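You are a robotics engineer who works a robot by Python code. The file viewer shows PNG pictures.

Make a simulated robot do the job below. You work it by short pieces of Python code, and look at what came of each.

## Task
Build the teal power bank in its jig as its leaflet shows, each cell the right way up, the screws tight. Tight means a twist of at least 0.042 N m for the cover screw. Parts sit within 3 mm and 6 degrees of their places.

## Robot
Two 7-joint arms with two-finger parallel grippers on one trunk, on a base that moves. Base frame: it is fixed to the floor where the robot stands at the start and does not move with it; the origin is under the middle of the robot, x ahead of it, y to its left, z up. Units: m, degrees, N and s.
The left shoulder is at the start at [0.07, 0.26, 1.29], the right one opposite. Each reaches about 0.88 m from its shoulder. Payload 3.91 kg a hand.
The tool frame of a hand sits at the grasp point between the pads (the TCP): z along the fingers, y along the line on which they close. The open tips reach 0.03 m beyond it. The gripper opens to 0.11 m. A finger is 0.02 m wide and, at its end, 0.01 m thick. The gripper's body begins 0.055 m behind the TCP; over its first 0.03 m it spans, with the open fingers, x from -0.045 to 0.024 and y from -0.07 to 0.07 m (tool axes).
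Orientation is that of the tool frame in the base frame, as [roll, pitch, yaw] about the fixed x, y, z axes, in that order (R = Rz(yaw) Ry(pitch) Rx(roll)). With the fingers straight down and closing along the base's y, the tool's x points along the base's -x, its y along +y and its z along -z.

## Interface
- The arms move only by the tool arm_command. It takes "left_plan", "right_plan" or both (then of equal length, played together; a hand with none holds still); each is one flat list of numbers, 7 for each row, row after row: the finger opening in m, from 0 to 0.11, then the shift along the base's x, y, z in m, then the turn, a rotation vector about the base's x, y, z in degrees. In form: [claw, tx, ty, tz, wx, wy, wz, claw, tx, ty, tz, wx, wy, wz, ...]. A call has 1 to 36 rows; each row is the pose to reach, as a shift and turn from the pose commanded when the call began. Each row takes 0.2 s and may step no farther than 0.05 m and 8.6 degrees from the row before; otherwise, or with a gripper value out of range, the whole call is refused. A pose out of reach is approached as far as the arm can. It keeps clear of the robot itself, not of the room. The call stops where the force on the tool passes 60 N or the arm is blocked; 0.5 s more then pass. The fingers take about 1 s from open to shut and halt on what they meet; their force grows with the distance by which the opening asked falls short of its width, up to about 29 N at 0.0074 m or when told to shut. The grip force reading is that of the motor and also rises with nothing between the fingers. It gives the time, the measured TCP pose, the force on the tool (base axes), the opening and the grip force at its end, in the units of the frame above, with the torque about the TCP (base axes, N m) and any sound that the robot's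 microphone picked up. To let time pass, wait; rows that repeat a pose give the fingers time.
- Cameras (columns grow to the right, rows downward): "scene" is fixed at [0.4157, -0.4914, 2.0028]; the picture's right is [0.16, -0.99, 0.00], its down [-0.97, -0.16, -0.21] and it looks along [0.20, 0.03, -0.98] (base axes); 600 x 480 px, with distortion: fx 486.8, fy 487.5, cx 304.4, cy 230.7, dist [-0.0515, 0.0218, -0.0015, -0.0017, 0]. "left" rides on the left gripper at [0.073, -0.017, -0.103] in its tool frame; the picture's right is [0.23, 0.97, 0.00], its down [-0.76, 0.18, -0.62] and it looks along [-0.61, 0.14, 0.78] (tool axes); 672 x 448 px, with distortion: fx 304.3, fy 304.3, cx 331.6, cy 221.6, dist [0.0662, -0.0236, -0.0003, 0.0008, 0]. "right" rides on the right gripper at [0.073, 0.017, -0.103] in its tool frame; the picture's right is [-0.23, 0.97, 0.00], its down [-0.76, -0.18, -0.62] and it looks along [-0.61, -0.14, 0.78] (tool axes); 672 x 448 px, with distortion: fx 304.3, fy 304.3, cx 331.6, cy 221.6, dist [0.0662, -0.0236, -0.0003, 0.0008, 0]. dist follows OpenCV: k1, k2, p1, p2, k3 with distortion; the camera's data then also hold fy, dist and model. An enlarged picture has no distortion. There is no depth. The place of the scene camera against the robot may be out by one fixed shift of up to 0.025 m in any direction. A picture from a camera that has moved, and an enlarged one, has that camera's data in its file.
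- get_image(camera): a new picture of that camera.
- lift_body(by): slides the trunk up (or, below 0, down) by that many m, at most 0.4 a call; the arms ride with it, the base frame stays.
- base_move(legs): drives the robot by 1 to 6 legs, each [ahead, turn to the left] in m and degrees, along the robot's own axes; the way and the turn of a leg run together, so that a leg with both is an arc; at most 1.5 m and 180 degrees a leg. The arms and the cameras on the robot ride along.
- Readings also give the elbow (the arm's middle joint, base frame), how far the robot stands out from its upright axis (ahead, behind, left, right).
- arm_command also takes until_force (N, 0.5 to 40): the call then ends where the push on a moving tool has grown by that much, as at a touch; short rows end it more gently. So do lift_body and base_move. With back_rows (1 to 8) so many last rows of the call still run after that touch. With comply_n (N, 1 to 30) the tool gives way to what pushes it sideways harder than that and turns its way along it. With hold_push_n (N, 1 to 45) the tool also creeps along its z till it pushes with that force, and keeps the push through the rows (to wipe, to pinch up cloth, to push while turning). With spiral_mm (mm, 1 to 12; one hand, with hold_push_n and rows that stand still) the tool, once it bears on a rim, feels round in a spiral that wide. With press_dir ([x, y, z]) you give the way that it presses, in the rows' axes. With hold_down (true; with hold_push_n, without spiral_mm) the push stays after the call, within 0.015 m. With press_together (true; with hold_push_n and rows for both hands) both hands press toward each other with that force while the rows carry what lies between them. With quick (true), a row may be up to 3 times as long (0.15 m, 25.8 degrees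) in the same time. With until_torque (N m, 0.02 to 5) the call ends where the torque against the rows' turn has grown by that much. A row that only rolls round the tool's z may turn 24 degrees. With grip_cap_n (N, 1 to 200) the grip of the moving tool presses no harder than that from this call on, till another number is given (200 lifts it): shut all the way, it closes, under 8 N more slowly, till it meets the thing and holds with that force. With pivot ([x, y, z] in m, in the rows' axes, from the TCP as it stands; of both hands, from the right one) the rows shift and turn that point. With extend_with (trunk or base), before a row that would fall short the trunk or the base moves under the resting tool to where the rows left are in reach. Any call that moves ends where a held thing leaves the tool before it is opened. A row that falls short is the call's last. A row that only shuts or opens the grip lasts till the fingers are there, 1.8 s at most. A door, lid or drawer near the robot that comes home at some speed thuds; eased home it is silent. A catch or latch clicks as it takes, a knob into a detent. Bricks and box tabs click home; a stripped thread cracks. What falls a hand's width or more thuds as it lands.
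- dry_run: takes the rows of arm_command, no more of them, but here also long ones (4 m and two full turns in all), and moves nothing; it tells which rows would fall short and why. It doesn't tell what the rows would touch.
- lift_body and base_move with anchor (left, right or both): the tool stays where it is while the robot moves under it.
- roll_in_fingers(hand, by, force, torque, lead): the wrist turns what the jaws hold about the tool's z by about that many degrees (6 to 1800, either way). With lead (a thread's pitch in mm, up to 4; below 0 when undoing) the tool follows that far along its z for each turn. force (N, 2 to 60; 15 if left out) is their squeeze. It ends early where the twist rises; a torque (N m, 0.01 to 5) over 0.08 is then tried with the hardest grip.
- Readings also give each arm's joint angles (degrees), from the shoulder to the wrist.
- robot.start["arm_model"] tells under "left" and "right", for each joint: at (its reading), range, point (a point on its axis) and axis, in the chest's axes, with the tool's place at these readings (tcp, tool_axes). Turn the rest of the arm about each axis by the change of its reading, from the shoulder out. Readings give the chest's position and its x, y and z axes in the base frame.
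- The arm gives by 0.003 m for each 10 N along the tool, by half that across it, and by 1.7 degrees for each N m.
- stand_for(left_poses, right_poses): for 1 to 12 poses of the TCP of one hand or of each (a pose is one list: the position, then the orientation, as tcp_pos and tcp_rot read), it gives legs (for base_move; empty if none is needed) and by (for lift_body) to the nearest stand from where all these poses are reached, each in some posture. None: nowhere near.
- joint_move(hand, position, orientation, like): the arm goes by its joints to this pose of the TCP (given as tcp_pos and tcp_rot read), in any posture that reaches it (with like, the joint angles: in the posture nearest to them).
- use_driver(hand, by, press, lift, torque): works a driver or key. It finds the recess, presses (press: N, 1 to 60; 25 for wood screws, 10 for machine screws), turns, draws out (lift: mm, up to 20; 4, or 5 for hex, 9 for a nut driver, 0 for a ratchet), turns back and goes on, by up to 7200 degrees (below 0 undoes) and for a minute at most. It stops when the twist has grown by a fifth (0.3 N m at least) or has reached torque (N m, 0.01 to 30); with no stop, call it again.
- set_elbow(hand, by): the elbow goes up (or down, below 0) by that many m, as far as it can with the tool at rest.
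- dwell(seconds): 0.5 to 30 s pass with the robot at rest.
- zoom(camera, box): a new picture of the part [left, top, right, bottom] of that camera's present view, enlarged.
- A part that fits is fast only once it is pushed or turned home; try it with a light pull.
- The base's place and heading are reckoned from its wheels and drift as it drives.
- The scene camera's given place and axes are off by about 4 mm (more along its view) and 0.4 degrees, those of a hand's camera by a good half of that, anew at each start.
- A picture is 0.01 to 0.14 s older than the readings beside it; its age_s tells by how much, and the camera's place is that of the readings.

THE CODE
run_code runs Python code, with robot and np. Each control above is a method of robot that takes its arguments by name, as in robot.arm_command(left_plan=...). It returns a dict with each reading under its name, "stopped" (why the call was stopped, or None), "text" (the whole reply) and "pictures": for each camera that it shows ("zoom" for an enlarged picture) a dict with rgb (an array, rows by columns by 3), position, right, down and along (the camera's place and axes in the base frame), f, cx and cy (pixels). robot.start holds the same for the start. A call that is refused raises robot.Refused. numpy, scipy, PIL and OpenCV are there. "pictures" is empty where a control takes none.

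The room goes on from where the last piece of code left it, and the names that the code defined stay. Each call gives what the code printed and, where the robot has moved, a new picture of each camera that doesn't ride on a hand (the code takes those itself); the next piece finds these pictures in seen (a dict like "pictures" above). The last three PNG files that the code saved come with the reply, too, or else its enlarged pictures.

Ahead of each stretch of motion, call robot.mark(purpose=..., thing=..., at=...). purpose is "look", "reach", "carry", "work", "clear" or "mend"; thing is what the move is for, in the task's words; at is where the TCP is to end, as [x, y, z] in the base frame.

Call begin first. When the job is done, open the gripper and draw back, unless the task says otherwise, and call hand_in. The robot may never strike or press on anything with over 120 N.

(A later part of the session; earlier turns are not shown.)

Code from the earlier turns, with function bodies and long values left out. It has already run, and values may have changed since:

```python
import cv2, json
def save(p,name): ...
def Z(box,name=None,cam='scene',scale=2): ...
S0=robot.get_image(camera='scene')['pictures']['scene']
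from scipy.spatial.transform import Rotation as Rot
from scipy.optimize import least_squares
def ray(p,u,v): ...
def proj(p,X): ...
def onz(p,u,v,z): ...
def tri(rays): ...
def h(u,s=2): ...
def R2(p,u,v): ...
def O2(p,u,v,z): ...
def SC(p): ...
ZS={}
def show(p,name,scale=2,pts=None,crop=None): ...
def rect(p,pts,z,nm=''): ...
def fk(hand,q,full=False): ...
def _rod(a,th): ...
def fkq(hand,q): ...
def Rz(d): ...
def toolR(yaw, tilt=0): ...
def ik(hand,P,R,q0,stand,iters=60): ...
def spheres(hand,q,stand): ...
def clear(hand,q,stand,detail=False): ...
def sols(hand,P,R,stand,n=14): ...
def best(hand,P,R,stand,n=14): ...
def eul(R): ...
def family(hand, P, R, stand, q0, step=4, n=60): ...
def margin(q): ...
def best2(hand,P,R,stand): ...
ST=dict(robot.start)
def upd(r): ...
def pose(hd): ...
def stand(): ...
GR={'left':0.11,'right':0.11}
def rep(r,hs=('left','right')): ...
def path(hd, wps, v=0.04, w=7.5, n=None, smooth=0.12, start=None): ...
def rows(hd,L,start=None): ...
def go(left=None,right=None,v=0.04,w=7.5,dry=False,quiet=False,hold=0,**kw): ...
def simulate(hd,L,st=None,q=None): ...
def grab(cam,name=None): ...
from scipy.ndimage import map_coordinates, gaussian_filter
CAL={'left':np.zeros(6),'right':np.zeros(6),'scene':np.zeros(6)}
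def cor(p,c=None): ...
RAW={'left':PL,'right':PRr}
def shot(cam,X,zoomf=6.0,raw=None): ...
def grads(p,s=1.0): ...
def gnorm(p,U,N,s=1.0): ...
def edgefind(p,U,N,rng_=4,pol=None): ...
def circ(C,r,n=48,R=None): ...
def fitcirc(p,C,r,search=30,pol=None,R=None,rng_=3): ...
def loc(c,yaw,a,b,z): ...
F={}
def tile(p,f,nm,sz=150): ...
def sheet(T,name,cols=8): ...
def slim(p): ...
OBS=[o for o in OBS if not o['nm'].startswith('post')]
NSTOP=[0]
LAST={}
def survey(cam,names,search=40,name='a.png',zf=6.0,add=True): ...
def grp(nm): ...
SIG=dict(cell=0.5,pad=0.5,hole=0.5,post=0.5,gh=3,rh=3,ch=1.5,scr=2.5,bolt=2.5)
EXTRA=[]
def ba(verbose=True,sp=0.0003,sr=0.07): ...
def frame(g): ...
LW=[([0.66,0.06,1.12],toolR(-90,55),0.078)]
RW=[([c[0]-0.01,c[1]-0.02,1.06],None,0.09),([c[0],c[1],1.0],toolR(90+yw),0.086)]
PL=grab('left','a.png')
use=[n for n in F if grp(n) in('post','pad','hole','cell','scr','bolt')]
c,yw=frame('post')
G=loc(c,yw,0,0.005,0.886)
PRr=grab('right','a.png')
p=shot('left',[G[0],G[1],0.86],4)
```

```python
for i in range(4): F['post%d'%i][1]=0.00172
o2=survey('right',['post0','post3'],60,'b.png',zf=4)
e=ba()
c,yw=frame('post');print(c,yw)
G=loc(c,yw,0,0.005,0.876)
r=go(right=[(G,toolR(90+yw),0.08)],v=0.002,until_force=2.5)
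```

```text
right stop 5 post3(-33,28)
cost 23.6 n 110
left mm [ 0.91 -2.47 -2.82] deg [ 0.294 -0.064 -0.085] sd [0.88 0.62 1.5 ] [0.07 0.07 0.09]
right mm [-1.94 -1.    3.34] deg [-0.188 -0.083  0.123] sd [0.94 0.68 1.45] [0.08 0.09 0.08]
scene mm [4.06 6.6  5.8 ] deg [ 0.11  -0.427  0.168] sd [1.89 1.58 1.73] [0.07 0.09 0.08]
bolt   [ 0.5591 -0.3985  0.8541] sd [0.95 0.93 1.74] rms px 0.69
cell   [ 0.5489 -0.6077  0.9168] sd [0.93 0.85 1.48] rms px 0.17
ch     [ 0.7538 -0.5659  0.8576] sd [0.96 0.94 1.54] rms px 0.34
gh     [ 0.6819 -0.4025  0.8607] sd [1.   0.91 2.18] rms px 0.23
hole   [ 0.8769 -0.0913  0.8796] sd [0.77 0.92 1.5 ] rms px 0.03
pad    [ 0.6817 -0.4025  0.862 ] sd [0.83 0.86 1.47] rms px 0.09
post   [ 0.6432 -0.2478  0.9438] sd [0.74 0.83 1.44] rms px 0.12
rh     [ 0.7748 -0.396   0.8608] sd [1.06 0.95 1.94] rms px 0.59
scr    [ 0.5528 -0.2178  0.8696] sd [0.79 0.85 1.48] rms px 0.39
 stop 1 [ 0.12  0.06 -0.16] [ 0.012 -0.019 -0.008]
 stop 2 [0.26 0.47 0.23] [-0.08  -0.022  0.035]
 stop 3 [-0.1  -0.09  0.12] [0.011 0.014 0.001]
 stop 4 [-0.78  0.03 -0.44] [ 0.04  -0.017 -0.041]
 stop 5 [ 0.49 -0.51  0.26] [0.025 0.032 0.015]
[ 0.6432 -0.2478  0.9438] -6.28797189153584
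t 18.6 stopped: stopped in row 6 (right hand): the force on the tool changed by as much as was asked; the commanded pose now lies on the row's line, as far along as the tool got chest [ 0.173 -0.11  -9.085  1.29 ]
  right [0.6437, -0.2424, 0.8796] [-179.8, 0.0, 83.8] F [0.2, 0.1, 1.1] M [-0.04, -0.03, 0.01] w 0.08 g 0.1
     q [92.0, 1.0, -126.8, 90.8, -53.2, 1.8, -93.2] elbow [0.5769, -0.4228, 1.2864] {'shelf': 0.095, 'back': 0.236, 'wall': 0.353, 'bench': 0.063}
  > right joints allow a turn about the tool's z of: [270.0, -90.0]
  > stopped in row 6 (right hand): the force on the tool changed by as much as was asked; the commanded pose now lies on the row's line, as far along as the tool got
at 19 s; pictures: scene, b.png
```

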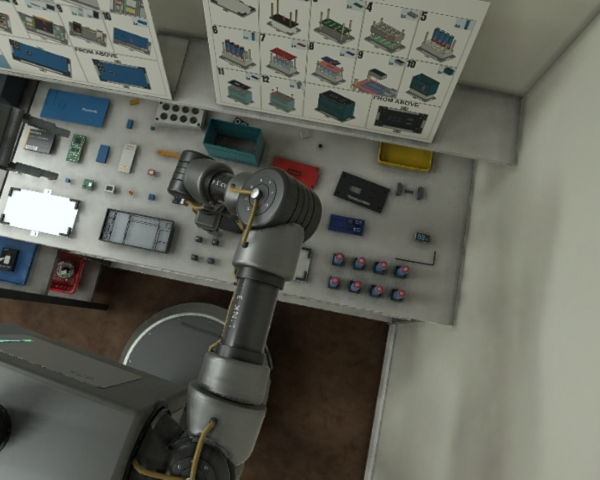

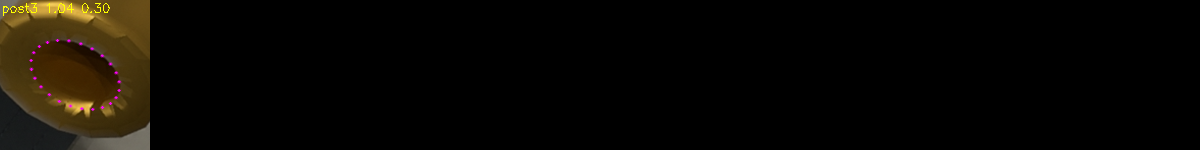

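```python
def grip(hd,w,d=(0,0,0),n=1,quiet=False,**kw):
    r=upd(robot.arm_command(**{hd+'_plan':[w,*[float(x) for x in d],0,0,0]*n},**kw));GR[hd]=w
    if not quiet: rep(r,(hd,))
    return r
r=grip('right',0.055,(0,0,0.0004),3)
PRr=grab('right','a.png');RAW['right']=PRr;PRr['cam']='right'
p=shot('left',[G[0],G[1],0.86],4);show(p,'b.png')
```

```text
t 19.7 stopped: None chest [ 0.173 -0.11  -9.085  1.29 ]
  right [0.6429, -0.2438, 0.8796] [-179.8, 0.0, 83.8] F [0.2, 0.3, 0.0] M [0.01, -0.06, 0.01] w 0.0655 g 29.3
     q [92.0, 1.1, -126.8, 91.0, -53.2, 1.6, -93.2] elbow [0.5763, -0.4197, 1.287] {'shelf': 0.096, 'back': 0.236, 'wall': 0.353, 'bench': 0.063}
  > right joints allow a turn about the tool's z of: [270.0, -90.0]
at 20 s; pictures: scene, a.png, b.png
```

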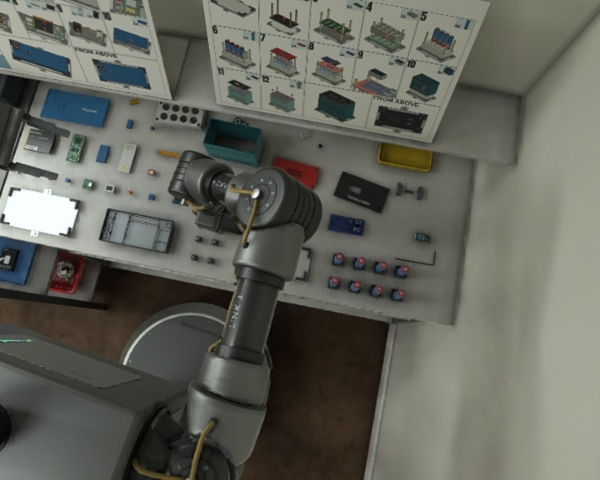

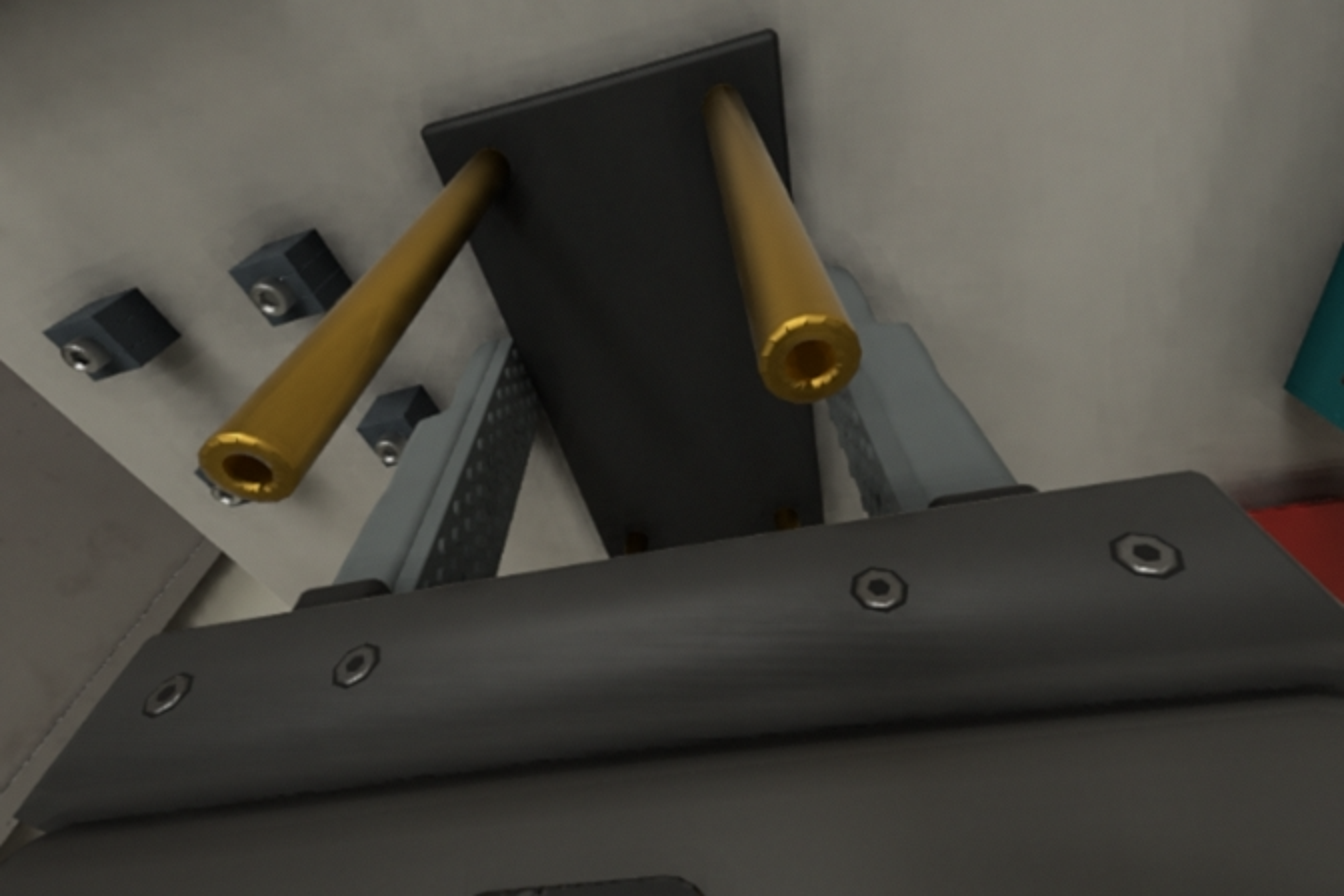

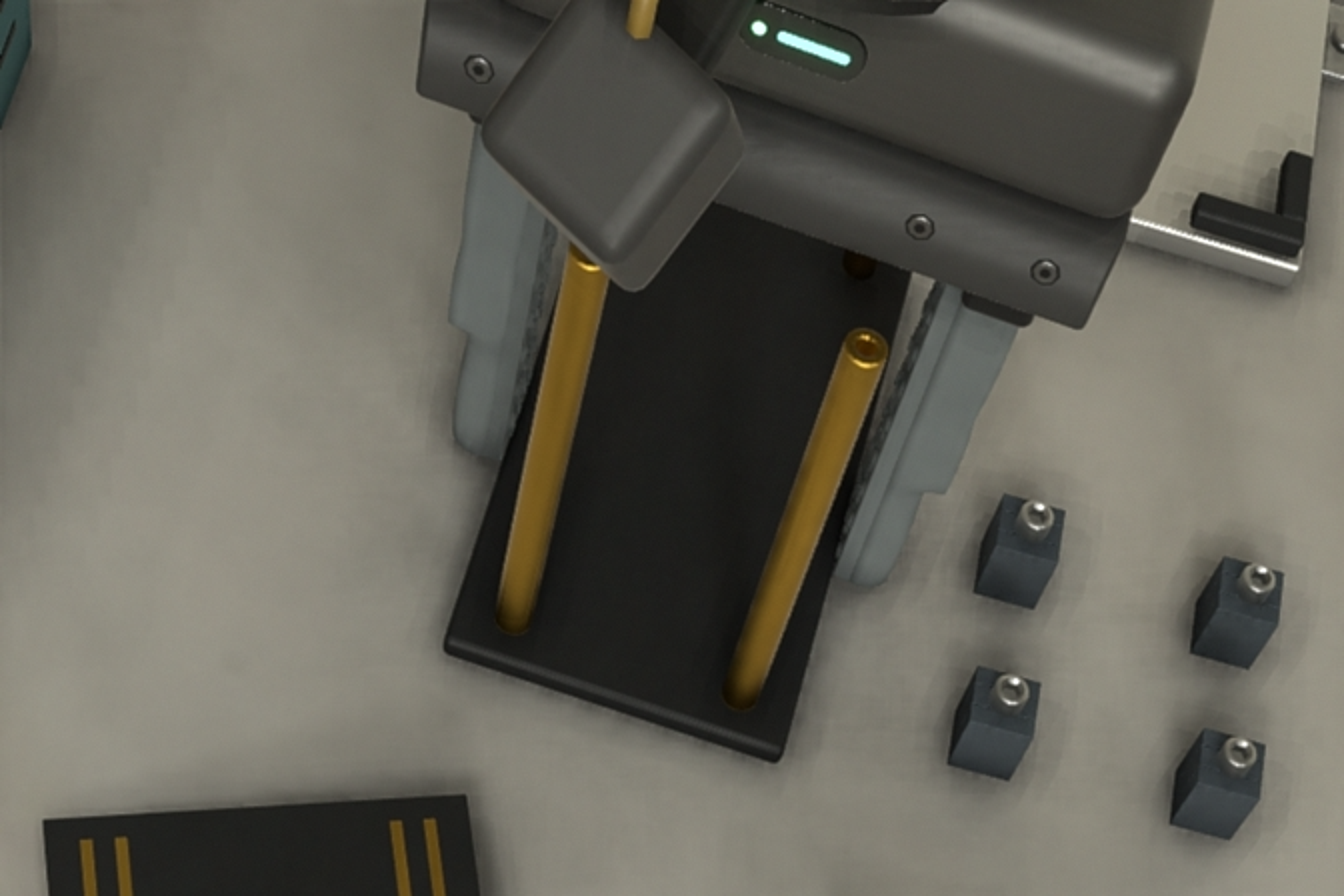

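```python
def mount(cam):
    Ps=[];Rs=[]
    for o in OBS:
        p=o['p']
        if p['cam']==cam:
            P,R=p['tcp'];Ps.append(R.T@(p['position']-P));Rs.append(R.T@np.array([p['right'],p['down'],p['along']]).T)
    return np.mean(Ps,0),Rot.from_matrix(Rs).mean().as_matrix(),np.std(Ps,0)
MNT={}
for cam in('left','right'):
    a,b,s=mount(cam);MNT[cam]=(a,b);print(cam,a,s,'\n',b)
def toolpic(p):
    q=dict(p);q['position']=MNT[p['cam']][0];q['right'],q['down'],q['along']=MNT[p['cam']][1].T;return q
RAW['left']=grab('left');RAW['right']=grab('right')
SCR={'right':[(167,694),(356,665),(879,589),(1146,554)],'left':[(240,572),(474,603),(949,672),(1124,699)]}
GS={};T=[]
for cam in SCR:
    for k,(u,v) in enumerate(SCR[cam]):
        p=robot.zoom(camera=cam,box=[int(u/2-56),int(v/2-37),int(u/2+56),int(v/2+38)])['pictures']['zoom'];p['cam']=cam;GS[cam,k]=toolpic(p)
        o,d=ray(cor(toolpic(RAW[cam])),h(u),h(v));X=o+d*(0.024-o[0])/d[0];print(cam,X)
        U=proj(cor(GS[cam,k]),X)[0].round().astype(int);T.append(cv2.getRectSubPix(p['rgb'],(300,300),(float(U[0]),float(U[1]))))
sheet(T,'a.png',4)
```

```text
left [ 0.0734 -0.0164 -0.1031] [0.0002 0.0006 0.0008] 
 [[ 0.2278 -0.7605 -0.6081]
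 [ 0.9737  0.1768  0.1437]
 [-0.0017 -0.6248  0.7808]]
right [ 0.0731  0.0166 -0.1031] [0.001  0.0006 0.0003] 
 [[-0.2274 -0.7627 -0.6054]
 [ 0.9738 -0.1784 -0.141 ]
 [-0.0005 -0.6216  0.7833]]
right [ 0.024  -0.0506 -0.0645]
right [ 0.024  -0.0291 -0.0646]
right [ 0.024   0.0231 -0.0647]
right [ 0.024   0.0445 -0.0646]
left [ 0.024  -0.0444 -0.0656]
left [ 0.024  -0.0232 -0.0658]
left [ 0.024   0.0282 -0.0659]
left [ 0.024   0.0494 -0.0658]
at 20 s; pictures: a.png
```

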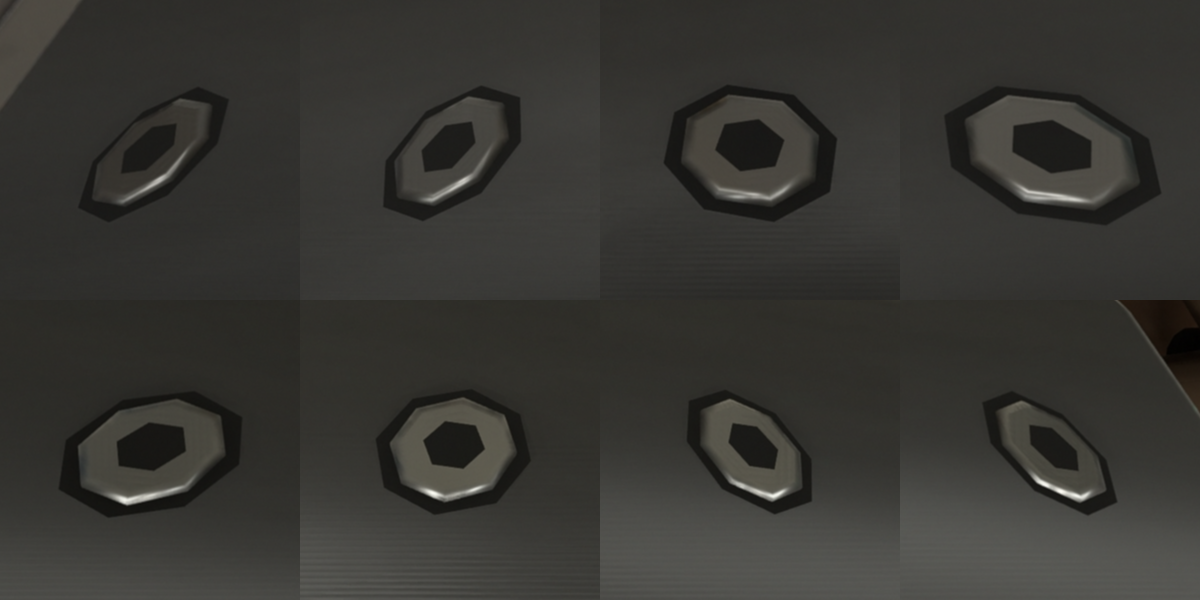

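```python
for q in (PL,RAW['left']): print(q['position'],q['right'],q['along'],q['tcp'][0],eul(q['tcp'][1]))
print(ST['left_tcp_pos'],ST['left_tcp_rot'],ST['left_joint angles'])
seen_={}
for o in OBS:
    p=o['p']
    if p['cam']!='scene' and o['stop'] not in seen_:
        seen_[o['stop']]=1;P,R=p['tcp'];M=R.T@np.array([p['right'],p['down'],p['along']]).T
        print(o['stop'],p['cam'],R.T@(p['position']-P),Rot.from_matrix(MNT[p['cam']][1].T@M).as_rotvec(degrees=True))
GSU={}
for (cam,k),p in GS.items():
    u,v=SCR[cam][k];o,d=ray(cor(toolpic(RAW[cam])),h(u),h(v));U=proj(cor(p),o+d*0.05)[0]
    g=gaussian_filter(p['rgb'].mean(2),1.0);n,lab,st_,cen=cv2.connectedComponentsWithStats((g<0.5*(g[int(U[1]),int(U[0])]+np.percentile(g[int(U[1])-35:int(U[1])+35,int(U[0])-35:int(U[0])+35],70))).astype(np.uint8))
    l=lab[int(U[1]),int(U[0])];GSU[cam,k]=cen[l];print(cam,k,U,cen[l],st_[l,4])
```

```text
[0.6768 0.1035 1.2387] [-0.9739 -0.1307  0.1856] [-0.1413 -0.2908 -0.9463] [0.6612 0.0602 1.1191] [np.float64(-179.9), np.float64(-55.0), np.float64(-90.1)]
[0.6767 0.1036 1.2388] [-0.9739 -0.1307  0.1854] [-0.1412 -0.2906 -0.9464] [0.6612 0.0603 1.1192] [np.float64(-179.8), np.float64(-54.99999999999999), np.float64(-90.1)]
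[0.6612, 0.0603, 1.1192] [-179.8, -55.0, -90.1] [90.5, 70.8, -93.6, 121.8, -36.7, 23.1, -109.7]
1 left [ 0.0736 -0.0169 -0.1024] [-0.0075  0.0548  0.0503]
2 right [ 0.0742  0.0159 -0.1029] [-0.0421  0.1175  0.0138]
3 left [ 0.0731 -0.0157 -0.1041] [ 0.0117 -0.0856 -0.0786]
4 right [ 0.0721  0.0172 -0.1032] [ 0.0435 -0.0918 -0.0031]
5 right [ 0.073   0.0166 -0.1043] [-0.101  -0.0728 -0.1011]
right 0 [335.0661 218.8747] [333.8221 217.6652] 1574
right 1 [331.3691 222.9506] [329.3409 219.9135] 1769
right 2 [340.5032 222.6234] [340.7988 218.3096] 2565
right 3 [337.633  217.6992] [340.2279 214.7715] 3155
left 0 [330.6626 218.2433] [332.1552 214.7175] 2481
left 1 [332.0271 223.1605] [336.0178 217.9707] 2080
left 2 [340.5307 220.0277] [344.4379 216.2997] 1505
left 3 [337.433  222.0717] [340.9552 219.8957] 1361
at 20 s; pictures: none, as the robot has not moved
```

```python
MP=np.array([0.0732,0.0166,-0.1031]);MNT['left']=(MP*[1,-1,1],MNT['left'][1]);MNT['right']=(MP.copy(),MNT['right'][1])
for k in GS: GS[k]=toolpic(GS[k])
def gs_pts(C):
    out={}
    for i,cam in enumerate(('left','right')):
        X=[]
        for k in range(4):
            o,d=ray(cor(slim(GS[cam,k]),C[i]),*GSU[cam,k]);X.append(o+d*(0.0245-o[0])/d[0])
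        out[cam]=np.array(X)
    return out
def gs_res(C,_):
    X=gs_pts(C);r=[]
    for cam,x in X.items(): r+=[(x[0,1]+x[3,1])/.0003,(x[1,1]+x[2,1])/.0003,(x[0,1]+x[3,1]-x[1,1]-x[2,1])/.0001,(x[0,2]-x[3,2])/.0001]
    r+=[(X['left'][:,2].mean()-X['right'][:,2].mean())/.0003,(np.ptp(X['left'][:,1])-np.ptp(X['right'][:,1]))/.0004]
    return np.array(r)
EXTRA[:]=[gs_res]
e=ba(sp=0.0007,sr=0.1);print(gs_pts([CAL['left'],CAL['right']]))

# ---- edge model fitter ----
def hitbox(o,X,c,R,hs):
    O=(o-c)@R;D=(X-o)@R;D=np.where(abs(D)<1e-12,1e-12,D);t1=(-hs-O)/D;t2=(hs-O)/D
    lo=np.minimum(t1,t2).max(1);hi=np.maximum(t1,t2).min(1);return (lo<hi)&(lo<0.985)&(hi>0)
def handboxes(hd,w=None,PR=None):
    P,R=PR or pose(hd);w=ST[hd+'_width'] if w is None else w;B=[((0,0,-0.095),(0.027,0.075,0.042))]
    for s in(1,-1): B.append(((0,s*(w/2+0.0065),-0.014),(0.012,0.008,0.046)))
    return [(P+R@np.array(c),R,np.array(hs)) for c,hs in B]
def samples(model,P,R,q,step=0.002):
    X=[];T=[];pol=[];idx=[];o=q['position']
    for j,m in enumerate(model):
        if m[0]=='seg': # A,B,outward hint (object frame),polarity
            A,B=P+R@np.array(m[1]),P+R@np.array(m[2]);n=max(int(np.linalg.norm(B-A)/step),3);t=(np.arange(n)+.5)/n
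            X.append(A+(B-A)*t[:,None]);T.append(np.tile(np.r_[(B-A)/np.linalg.norm(B-A),R@np.array(m[3],float)],(n,1)))
        elif m[0]=='circ':
            n=28;a=np.linspace(0,2*np.pi,n,endpoint=False);u=np.stack([np.cos(a),np.sin(a),0*a],1)@R.T;tt=np.stack([-np.sin(a),np.cos(a),0*a],1)@R.T
            X.append(P+R@np.array(m[1])+u*m[2]);T.append(np.c_[tt,u])
        elif m[0]=='cyl':
            A,B=P+R@np.array(m[1]),P+R@np.array(m[2]);ax=(B-A)/np.linalg.norm(B-A);v=o-A;v-=ax*(v@ax);D=np.linalg.norm(v);v/=D;s=np.cross(ax,v);cs=m[3]/D
            n1=max(int(np.linalg.norm(B-A)/step),3);t=(np.arange(n1)+.5)/n1;n=2*n1
            for sg in(1,-1):
                u=v*cs+sg*s*np.sqrt(1-cs*cs);X.append(A+(B-A)*t[:,None]+u*m[3]);T.append(np.tile(np.r_[ax,u],(n1,1)))
        pol+=[m[-1]]*n;idx+=[j]*n
    return np.vstack(X),np.vstack(T),pol,np.array(idx)
def fitmodel(model,P,R,pics,dof=(0,1,5),ranges=(0.002,0.001,0.0005,0.0004),occ=(),name=None,step=0.002,minmag=1.0,prior=None,verbose=True):
    P=np.array(P,float);R=R.copy();dof=list(dof);P0,R0=P.copy(),R.copy()
    for rg in ranges:
        A=[];b=[];keep=[];ids=[]
        for p in pics:
            q=cor(p);H,W=p['rgb'].shape[:2];X,T,pol,idx=samples(model,P,R,q,step);U=proj(q,X);dep=(X-q['position'])@q['along']
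            ok=(dep>0.01)&(U[:,0]>6)&(U[:,0]<W-6)&(U[:,1]>6)&(U[:,1]<H-6)
            for c,Rb,hs in occ: ok&=~hitbox(q['position'],X,c,Rb,hs)
            if ok.sum()==0: keep.append(np.zeros((0,5)));continue
            X,T,U,dep,idx=X[ok],T[ok],U[ok],dep[ok],idx[ok];pol=[a for a,k in zip(pol,ok) if k]
            t=proj(q,X+T[:,:3]*1e-4)-U;N=np.stack([t[:,1],-t[:,0]],1);N/=np.linalg.norm(N,axis=1)[:,None];N*=np.sign(np.sum(N*(proj(q,X+T[:,3:]*1e-4)-U),1))[:,None]
            sc=q['f']/np.median(dep);d=np.zeros(len(U));mg=d.copy()
            for j in set(idx):
                k=idx==j;d[k],mg[k]=edgefind(p,U[k],N[k],max(round(rg*sc),2),model[j][-1])
            g=mg>minmag
            J=np.zeros((len(U),6))
            for a in range(3):
                ea=np.eye(3)[a];J[:,a]=np.sum((proj(q,X+ea*1e-5)-U)*N,1)/1e-5;J[:,3+a]=np.sum((proj(q,X+np.cross(ea,X-P)*1e-4)-U)*N,1)/1e-4
            s=dep/q['f'];A.append((J*s[:,None])[g]);b.append((d*s)[g]);ids.append(idx[g]);keep.append(np.c_[U+N*d[:,None],U,g])
        A=np.vstack(A)[:,dof];b=np.concatenate(b);ids=np.concatenate(ids);w=np.ones(len(b));sg=max(rg/5,0.00008)
        cur=np.r_[P-P0,Rot.from_matrix(R@R0.T).as_rotvec()][dof];pw=np.zeros(len(dof)) if prior is None else 0.0003/np.array(prior)[dof]
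        for _ in range(12):
            x=np.linalg.lstsq(np.vstack([A*w[:,None],np.diag(pw)]),np.r_[b*w,-cur*pw],rcond=None)[0];res=b-A@x;w=1/np.sqrt(1+(res/sg)**2)
        dx=np.zeros(6);dx[dof]=x;P=P+dx[:3];R=Rot.from_rotvec(dx[3:]).as_matrix()@R
    sd=np.sqrt(np.diag(np.linalg.inv((A*w[:,None]).T@(A*w[:,None])+np.diag(pw**2))))*0.0003
    if verbose: print('fit',P,'rpy',np.round(eul(R),2),'n',len(b),'med %.3f mm'%(np.median(abs(res))*1e3),'sd',np.array([s*(1e3 if k<3 else 57.3) for k,s in zip(dof,sd)]).round(2),'\n   per edge',{int(j):round(float(np.median(res[ids==j]))*1e3,2) for j in sorted(set(ids))})
    if name:
        TT=[]
        for p,k in zip(pics,keep):
            a=p['rgb'].copy();s=2 if len(pics)==1 else 1
            if s==2: a=cv2.resize(a,None,fx=2,fy=2,interpolation=cv2.INTER_CUBIC)
            X,_,_,_=samples(model,P,R,cor(p),step)
            for u,v,u0,v0,g in k:
                cv2.circle(a,(int(((u0+.5)*s-.5)*8),int(((v0+.5)*s-.5)*8)),7*s,(255,0,255) if g else (0,120,255),-1,cv2.LINE_AA,3)
            b_=np.zeros((480*s,672*s,3),np.uint8);b_[:a.shape[0],:a.shape[1]]=a;TT.append(b_)
        sheet(TT,name,1 if len(TT)==1 else 2)
    return P,R
def rectm(a0,a1,b0,b1,z,pol,m=0.0015,sides='FNLR',zs={}):
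    S=dict(F=((a1,b0+m),(a1,b1-m),(1,0,0)),N=((a0,b0+m),(a0,b1-m),(-1,0,0)),L=((a0+m,b1),(a1-m,b1),(0,1,0)),R=((a0+m,b0),(a1-m,b0),(0,-1,0)))
    return [('seg',(*S[k][0],zs.get(k,z)),(*S[k][1],zs.get(k,z)),S[k][2],pol) for k in sides]
ZS['jig']['cam']='scene';q=cor(ZS['jig'])
for zz in (0.8595,):
    for nm,pp in dict(FLs=[(307,225),(329,229),(307,345),(279,341)],FLl=[(332,230),(420,247),(415,275),(327,259)],NRs=[(897,622),(922,626),(899,744),(872,739)],NRl=[(787,694),(875,710),(870,738),(781,721)]).items():
        print(nm,np.array([O2(q,*u,zz) for u in pp]))
X=rect(q,[(326,260),(944,378),(877,709),(252,589)],0.8595,'jig inner');rect(q,[(300,222),(987,352),(909,754),(212,617)],0.8555,'jig plate');JC=X.mean(0)
```

```text
cost 15.4 n 110
left mm [-1.1  -3.26 -0.45] deg [ 0.308 -0.09  -0.157] sd [0.15 0.55 0.99] [0.08 0.07 0.04]
right mm [ 0.66 -0.78  5.41] deg [-0.133 -0.093  0.102] sd [0.15 0.54 0.97] [0.09 0.08 0.04]
scene mm [5.94 5.36 7.4 ] deg [ 0.1   -0.402  0.117] sd [1.6  1.48 1.28] [0.08 0.09 0.06]
bolt   [ 0.5609 -0.4006  0.852 ] sd [0.65 0.65 1.43] rms px 0.69
cell   [ 0.5509 -0.6099  0.9148] sd [0.53 0.53 1.09] rms px 0.11
ch     [ 0.7558 -0.568   0.8557] sd [0.61 0.66 1.18] rms px 0.18
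gh     [ 0.6838 -0.4045  0.8586] sd [0.75 0.62 1.95] rms px 0.19
hole   [ 0.8786 -0.0931  0.8774] sd [0.52 0.6  1.15] rms px 0.03
pad    [ 0.6836 -0.4046  0.8599] sd [0.48 0.53 1.12] rms px 0.08
post   [ 0.6449 -0.2498  0.9417] sd [0.4  0.47 1.02] rms px 0.08
rh     [ 0.7767 -0.398   0.8587] sd [0.82 0.65 1.68] rms px 0.54
scr    [ 0.5545 -0.2199  0.8674] sd [0.49 0.53 1.08] rms px 0.30
 stop 1 [ 0.18  0.7  -0.08] [-0.009  0.002  0.008]
 stop 2 [0.44 0.82 0.3 ] [-0.04  -0.05   0.003]
 stop 3 [ 0.26 -0.57  0.1 ] [0.032 0.034 0.042]
 stop 4 [-1.29 -0.38 -0.22] [ 0.013  0.044 -0.005]
 stop 5 [ 0.41 -1.01  0.19] [0.019 0.01  0.011]
{'left': array([[ 0.0245, -0.0453, -0.0647],
       [ 0.0245, -0.0249, -0.0647],
       [ 0.0245,  0.0249, -0.0647],
       [ 0.0245,  0.0453, -0.0647]]), 'right': array([[ 0.0245, -0.0453, -0.0646],
       [ 0.0245, -0.0249, -0.0646],
       [ 0.0245,  0.0249, -0.0646],
       [ 0.0245,  0.0453, -0.0647]])}
FLs [[ 0.6023 -0.3343  0.8595]
 [ 0.6022 -0.3388  0.8595]
 [ 0.5784 -0.3387  0.8595]
 [ 0.5784 -0.3331  0.8595]]
FLl [[ 0.602  -0.3394  0.8595]
 [ 0.6014 -0.3573  0.8595]
 [ 0.5957 -0.3573  0.8595]
 [ 0.5961 -0.3395  0.8595]]
NRs [[ 0.5426 -0.4628  0.8595]
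 [ 0.5427 -0.4678  0.8595]
 [ 0.5191 -0.467   0.8595]
 [ 0.5192 -0.4617  0.8595]]
NRl [[ 0.5253 -0.4438  0.8595]
 [ 0.5249 -0.4613  0.8595]
 [ 0.5194 -0.4612  0.8595]
 [ 0.5199 -0.4436  0.8595]]
jig inner c [ 0.5605 -0.4005  0.8595] L 0.1249 W 0.0669 yaw -1.77
jig plate c [ 0.5608 -0.4007  0.8555] L 0.1396 W 0.0810 yaw -1.85
at 20 s; pictures: none, as the robot has not moved
```

```python
meas=pose
CMD={hd:meas(hd) for hd in('left','right')};LOG={'left':[],'right':[]}
def go(left=None,right=None,v=0.04,w=7.5,dry=False,quiet=False,hold=0,**kw):
    D={k:x for k,x in (('left',left),('right',right)) if x is not None}
    n=max(len(path(k,x,v,w,start=CMD[k])) for k,x in D.items())
    L={k:path(k,x,v,w,n,start=CMD[k]) for k,x in D.items()}
    L={k:l+[l[-1]]*hold for k,l in L.items()}
    a={k+'_plan':rows(k,l,CMD[k]) for k,l in L.items()}
    if dry:
        r=robot.dry_run(**a);print(n,'rows:',r['text'])
        for k,l in L.items(): simulate(k,l)
        return r
    r=upd(robot.arm_command(**a,**kw))
    for k,l in L.items():
        GR[k]=l[-1][2];P,R=meas(k)
        if r['stopped'] is None and 'hold_push_n' not in kw and 'comply_n' not in kw:
            CMD[k]=l[-1][:2];LOG[k].append(np.r_[(P-CMD[k][0])*1e3,Rot.from_matrix(R@CMD[k][1].T).as_rotvec(degrees=True)])
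            if not quiet: print(k,'meas-cmd',LOG[k][-1].round(2))
        else:
            # nearest point on the commanded path
            pts=np.array([CMD[k][0]]+[x[0] for x in l]);dense=np.vstack([np.linspace(a_,b_,20) for a_,b_ in zip(pts,pts[1:])]);i=np.argmin(np.linalg.norm(dense-P,axis=1))
            CMD[k]=(dense[i],l[min(i//20,len(l)-1)][1]) if ('hold_push_n' not in kw and 'comply_n' not in kw) else (P,l[-1][1])
    if not quiet: rep(r,tuple(D))
    return r
def grip(hd,w,d=(0,0,0),n=1,quiet=False,**kw):
    r=upd(robot.arm_command(**{hd+'_plan':[w,*[float(x) for x in d],0,0,0]*n},**kw));GR[hd]=w;CMD[hd]=(CMD[hd][0]+np.array(d),CMD[hd][1])
    if not quiet: rep(r,(hd,))
    return r
def rep(r,hs=('left','right')):
    print('t',r.get('time'),'stopped:',r['stopped'])
    for hd in hs:
        print(' ',hd,ST[hd+'_tcp_pos'],ST[hd+'_tcp_rot'],'F',ST[hd+'_ft_force'],'M',ST[hd+'_moment'],'w',ST[hd+'_width'],'g',ST[hd+'_grip_force'])
        print('     q',ST[hd+'_joint angles'],clear(hd,ST[hd+'_joint angles'],stand(),True))
    known=('time','left_','right_','trunk travel','robot x','stands out','chest ','left joints','right joints','stopped in')
    for l in r['text'].split('\n'):
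        if not l.startswith(known): print('  >',l)
OBS_DEAD={'post'}
JY=-1.8;P0=CMD['right'][0];H=loc(JC,JY,0,0.006,0.899)
robot.mark(purpose='carry',thing='base plate',at=[H[0],H[1],0.886])
r=go(right=[(P0+[0,0,0.035],None,None),(H+[0.01,0.02,0.018],toolR(90+JY),None),(H,None,None)],v=0.03)
RAW['right']=grab('right','a.png')
```

```text
right meas-cmd [-0.17  0.92  0.3   0.39 -0.31 -0.5 ]
t 22.1 stopped: None
  right [0.5605, -0.3936, 0.8993] [179.7, -0.4, 87.7] F [0.0, 0.1, -1.9] M [0.03, 0.0, 0.01] w 0.0655 g 29.4
     q [92.3, 28.2, -125.3, 115.6, -57.3, -12.4, -103.7] {'shelf': 0.16, 'back': 0.307, 'wall': 0.184, 'bench': 0.082}
at 22 s; pictures: scene, a.png
```

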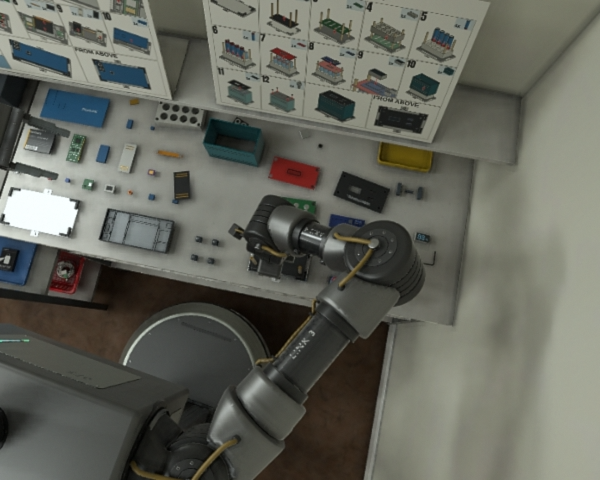

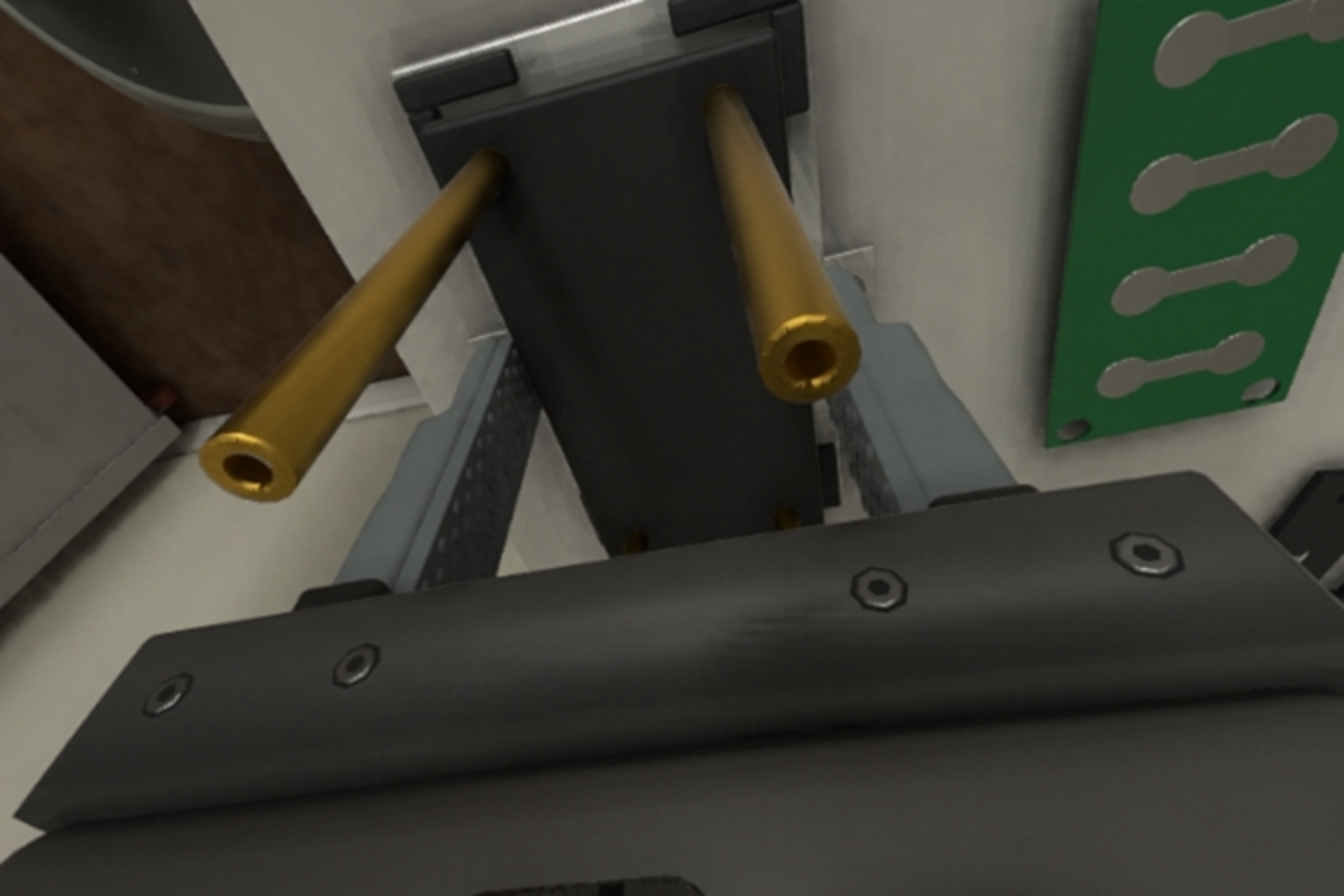

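```python
STOPC={}
_cor0=cor
def cor(p,c=None):
    if c is None: c=CAL[p['cam']]+STOPC.get(p.get('stop'),0)
    return _cor0(p,c)
CUR={'left':None,'right':None}
def newstop(cam):
    NSTOP[0]+=1;CUR[cam]=NSTOP[0];RAW[cam]=grab(cam);RAW[cam]['stop']=CUR[cam];return RAW[cam]
_shot0=shot
def shot(cam,X,zoomf=6.0):
    p=_shot0(cam,X,zoomf)
    if p is not None and cam!='scene': p['stop']=CUR[cam]
    return p
RAW['scene']=SC(S0);RAW['scene']['cam']='scene'
def survey(cam,names,search=40,name='a.png',zf=6.0,add=True,new=True):
    if new: newstop(cam)
    stop=CUR[cam];pics=[];T=[];out=[];B=handboxes(cam)
    for nm in names:
        X,r,_,pol=F[nm];p=None
        if any(hitbox(cor(RAW[cam])['position'],X[None],*b)[0] for b in B): continue
        for pp in pics:
            U=proj(cor(pp),circ(X,r,12));m=search*0.6+6
            if (U>m).all() and (U[:,0]<672-m).all() and (U[:,1]<448-m).all(): p=pp
        if p is None:
            p=shot(cam,X,zf)
            if p is None: continue
            pics.append(p)
        f=fitcirc(p,X,r,search,pol)
        if f is None: continue
        good=f['rms']<0.45 and abs(f['s']-1)<0.15 and f['n']>=34
        T.append(tile(p,f,nm+('' if good else ' X')));LAST[nm]=(p,f)
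        if good: out.append(dict(nm=nm,p=slim(p),uv=f['uv'],stop=stop,s=f['s'],rms=f['rms'],off=f['off']))
    if name: sheet(T,name)
    print(cam,'stop',stop,' '.join('%s(%.0f,%.0f)'%(o['nm'],*o['off']) for o in out))
    if add: OBS.extend(out)
    return out
def localize(out,sp=0.0007,sr=0.1):
    st=out[0]['stop'];cam=out[0]['p']['cam']
    def res(x):
        e=np.concatenate([(proj(_cor0(o['p'],CAL[cam]+x),F[o['nm']][0])[0]-o['uv'])/SIG.get(grp(o['nm']),1) for o in out])
        return np.r_[e/(1+(e/3)**2)**.25,x[:3]/sp,x[3:]/np.radians(sr)]
    s=least_squares(res,np.zeros(6),x_scale=1e-3);STOPC[st]=s.x
    print('stop',st,'mm',(s.x[:3]*1e3).round(2),'deg',np.degrees(s.x[3:]).round(3),'cost %.1f'%s.cost)
o=survey('right',['pad%d'%i for i in range(8)],25,None);e=ba(sp=0.0007,sr=0.1);localize(o)
q=cor(ZS['jig']);X=rect(q,[(326,260),(944,378),(877,709),(252,589)],0.8575,'jig inner');JC=X.mean(0)
P,R=meas('right');Pp=P+R@[-0.006,0,0.03];Rp=R@toolR(90).T
pics=[shot('right',Pp+Rp@np.array(x),3.5) for x in [(-0.025,0.058,0),(0.025,0.058,0),(-0.02,-0.04,0),(0.025,-0.04,0)]]
sheet([p['rgb'] for p in pics],'a.png',2)
```

```text
right stop 6 pad1(-0,-20) pad4(-2,-21) pad5(-1,-19) pad6(0,-17) pad7(1,-16)
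cost 16.7 n 115
left mm [-1.1  -3.18 -0.38] deg [ 0.301 -0.086 -0.161] sd [0.15 0.54 0.99] [0.08 0.07 0.04]
right mm [ 0.67 -0.68  5.45] deg [-0.12  -0.106  0.109] sd [0.15 0.53 0.97] [0.09 0.07 0.04]
scene mm [5.95 5.29 7.55] deg [ 0.098 -0.409  0.109] sd [1.58 1.46 1.25] [0.08 0.09 0.06]
bolt   [ 0.5609 -0.4005  0.8518] sd [0.61 0.63 1.42] rms px 0.69
cell   [ 0.551  -0.6098  0.9146] sd [0.47 0.5  1.07] rms px 0.10
ch     [ 0.7559 -0.5678  0.8554] sd [0.55 0.63 1.17] rms px 0.20
gh     [ 0.6838 -0.4044  0.8584] sd [0.71 0.6  1.94] rms px 0.18
hole   [ 0.8786 -0.0929  0.8773] sd [0.49 0.58 1.13] rms px 0.03
pad    [ 0.6837 -0.4044  0.8597] sd [0.43 0.51 1.09] rms px 0.07
post   [ 0.6449 -0.2496  0.9416] sd [0.37 0.45 1.01] rms px 0.09
rh     [ 0.7767 -0.3978  0.8585] sd [0.79 0.63 1.67] rms px 0.53
scr    [ 0.5545 -0.2197  0.8672] sd [0.45 0.51 1.06] rms px 0.30
 stop 1 [ 0.24  0.57 -0.01] [0.002 0.012 0.009]
 stop 2 [0.49 0.62 0.3 ] [-0.032 -0.042 -0.014]
 stop 3 [ 0.26 -0.55  0.08] [0.023 0.029 0.031]
 stop 4 [-1.33 -0.62 -0.22] [ 0.023  0.057 -0.02 ]
 stop 5 [ 0.38 -1.29  0.17] [0.024 0.009 0.014]
 stop 6 [ 0.08  0.83 -0.01] [-0.02  -0.027  0.062]
stop 6 mm [ 0.08  0.83 -0.01] deg [-0.02  -0.027  0.062] cost 1.0
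jig inner c [ 0.5608 -0.4002  0.8575] L 0.1251 W 0.0670 yaw -1.76
at 22 s; pictures: a.png
```

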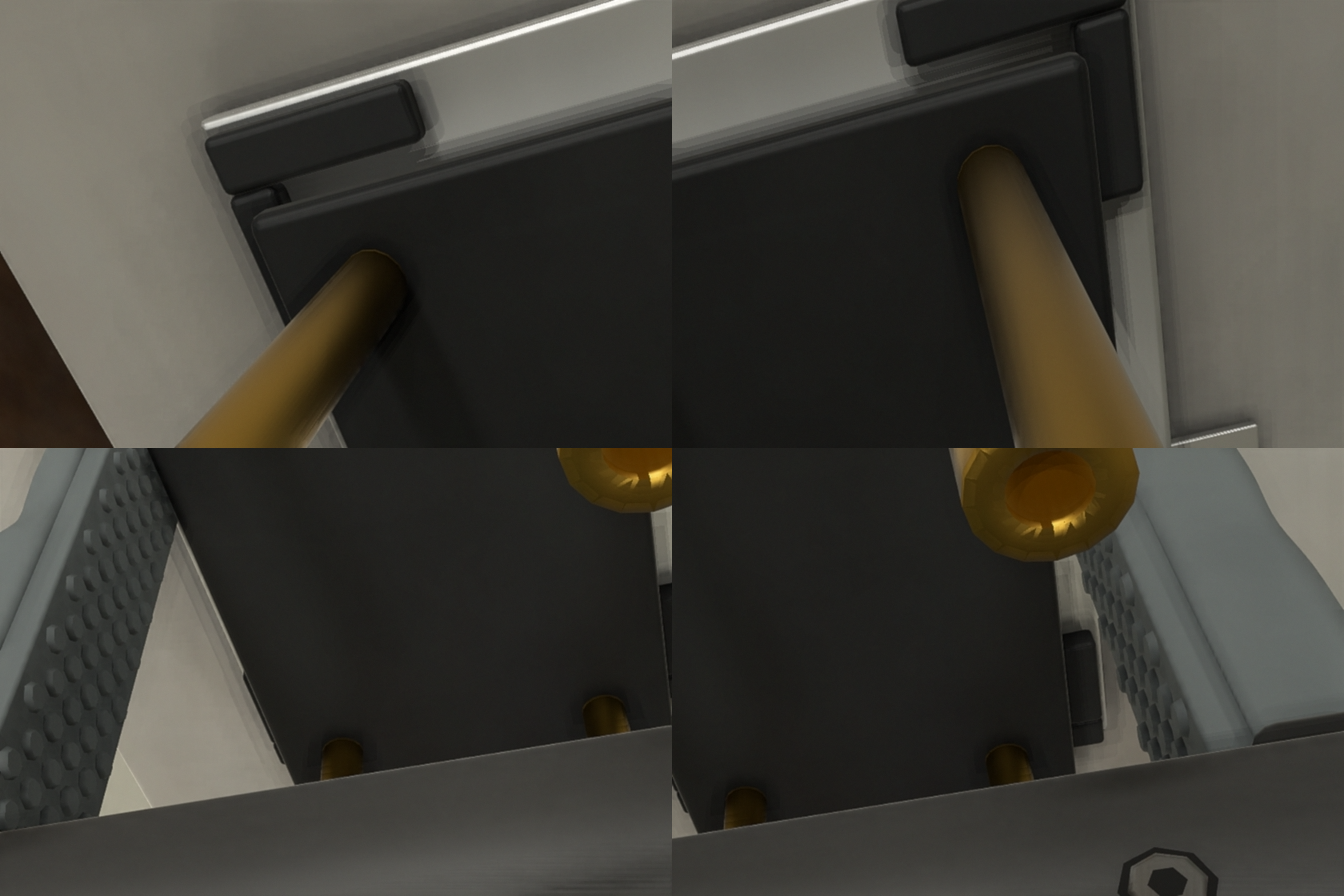

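```python
pics+= [shot('right',Pp+Rp@np.array(x),3) for x in [(-0.022,0.053,0.08),(0.022,0.053,0.08)]]
PH=0.092
def postm(z0=0.005,z1=PH-0.002,which=((1,1),(-1,1),(1,-1),(-1,-1)),top=True,pol=None):
    M=[]
    for a,b in which:
        if z1>z0: M.append(('cyl',(a*.022,b*.053,z0),(a*.022,b*.053,z1),0.00345,pol))
        if top: M.append(('circ',(a*.022,b*.053,PH),0.00172,(1,1,.3)))
    return M
plate=[('seg',(-0.03,0.0618,0.0004),(0.03,0.0618,0.0004),(0,1,0),(1,1,1)),('seg',(-0.0328,-0.04,0.0037),(-0.0328,0.03,0.0037),(-1,0,0),(1,1,1)),('seg',(0.0329,-0.06,0.0036),(0.0329,0.04,0.0036),(1,0,0),(1,1,1))]+postm()
Pf,Rf=fitmodel(plate,Pp,Rp,pics,dof=range(6),ranges=(0.0015,0.001,0.0005,0.0003),occ=handboxes('right'),name='a.png',minmag=0.6)
print('in tool',R.T@(Pf-P))
for nm,s,(k,u,v) in [('NL inner end',(271,498),(0,419,137)),('FL inner end',(279,341),(1,905-672,66)),('FL long outer',(420,247),(1,1142-672,193)),('FR long',(860,332),(3,1092-672,633-448)),('NL outer',(217,610),(0,207,143))]:
    X,e=tri([R2(cor(ZS['jig']),*s),ray(cor(pics[k]),u,v)]);print(nm,X,np.round(e,4),Rz(JY).T@(X-JC))
```

```text
fit [ 0.5603 -0.4005  0.8688] rpy [ 0.22 -0.38 -2.28] n 399 med 0.047 mm sd [0.04 0.04 0.11 0.05 0.05 0.06] 
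   per edge {0: 0.01, 1: 0.17, 2: 0.01, 3: 0.04, 4: -0.04, 5: 0.03, 6: 0.02}
in tool [-0.0072 -0.0001  0.0305]
NL inner end [ 0.5472 -0.3368  0.8589] [0.0003 0.0003] [-0.0156  0.063   0.0014]
FL inner end [ 0.5774 -0.3357  0.8732] [0.0014 0.0014] [0.0146 0.065  0.0157]
FL long outer [ 0.6015 -0.3571  0.859 ] [0. 0.] [0.0394 0.0444 0.0015]
FR long [ 0.5986 -0.4461  0.8572] [0.0002 0.0002] [ 0.0393 -0.0447 -0.0003]
NL outer [ 0.5239 -0.3307  0.8586] [0.0001 0.0001] [-0.039   0.0684  0.0011]
at 22 s; pictures: a.png
```

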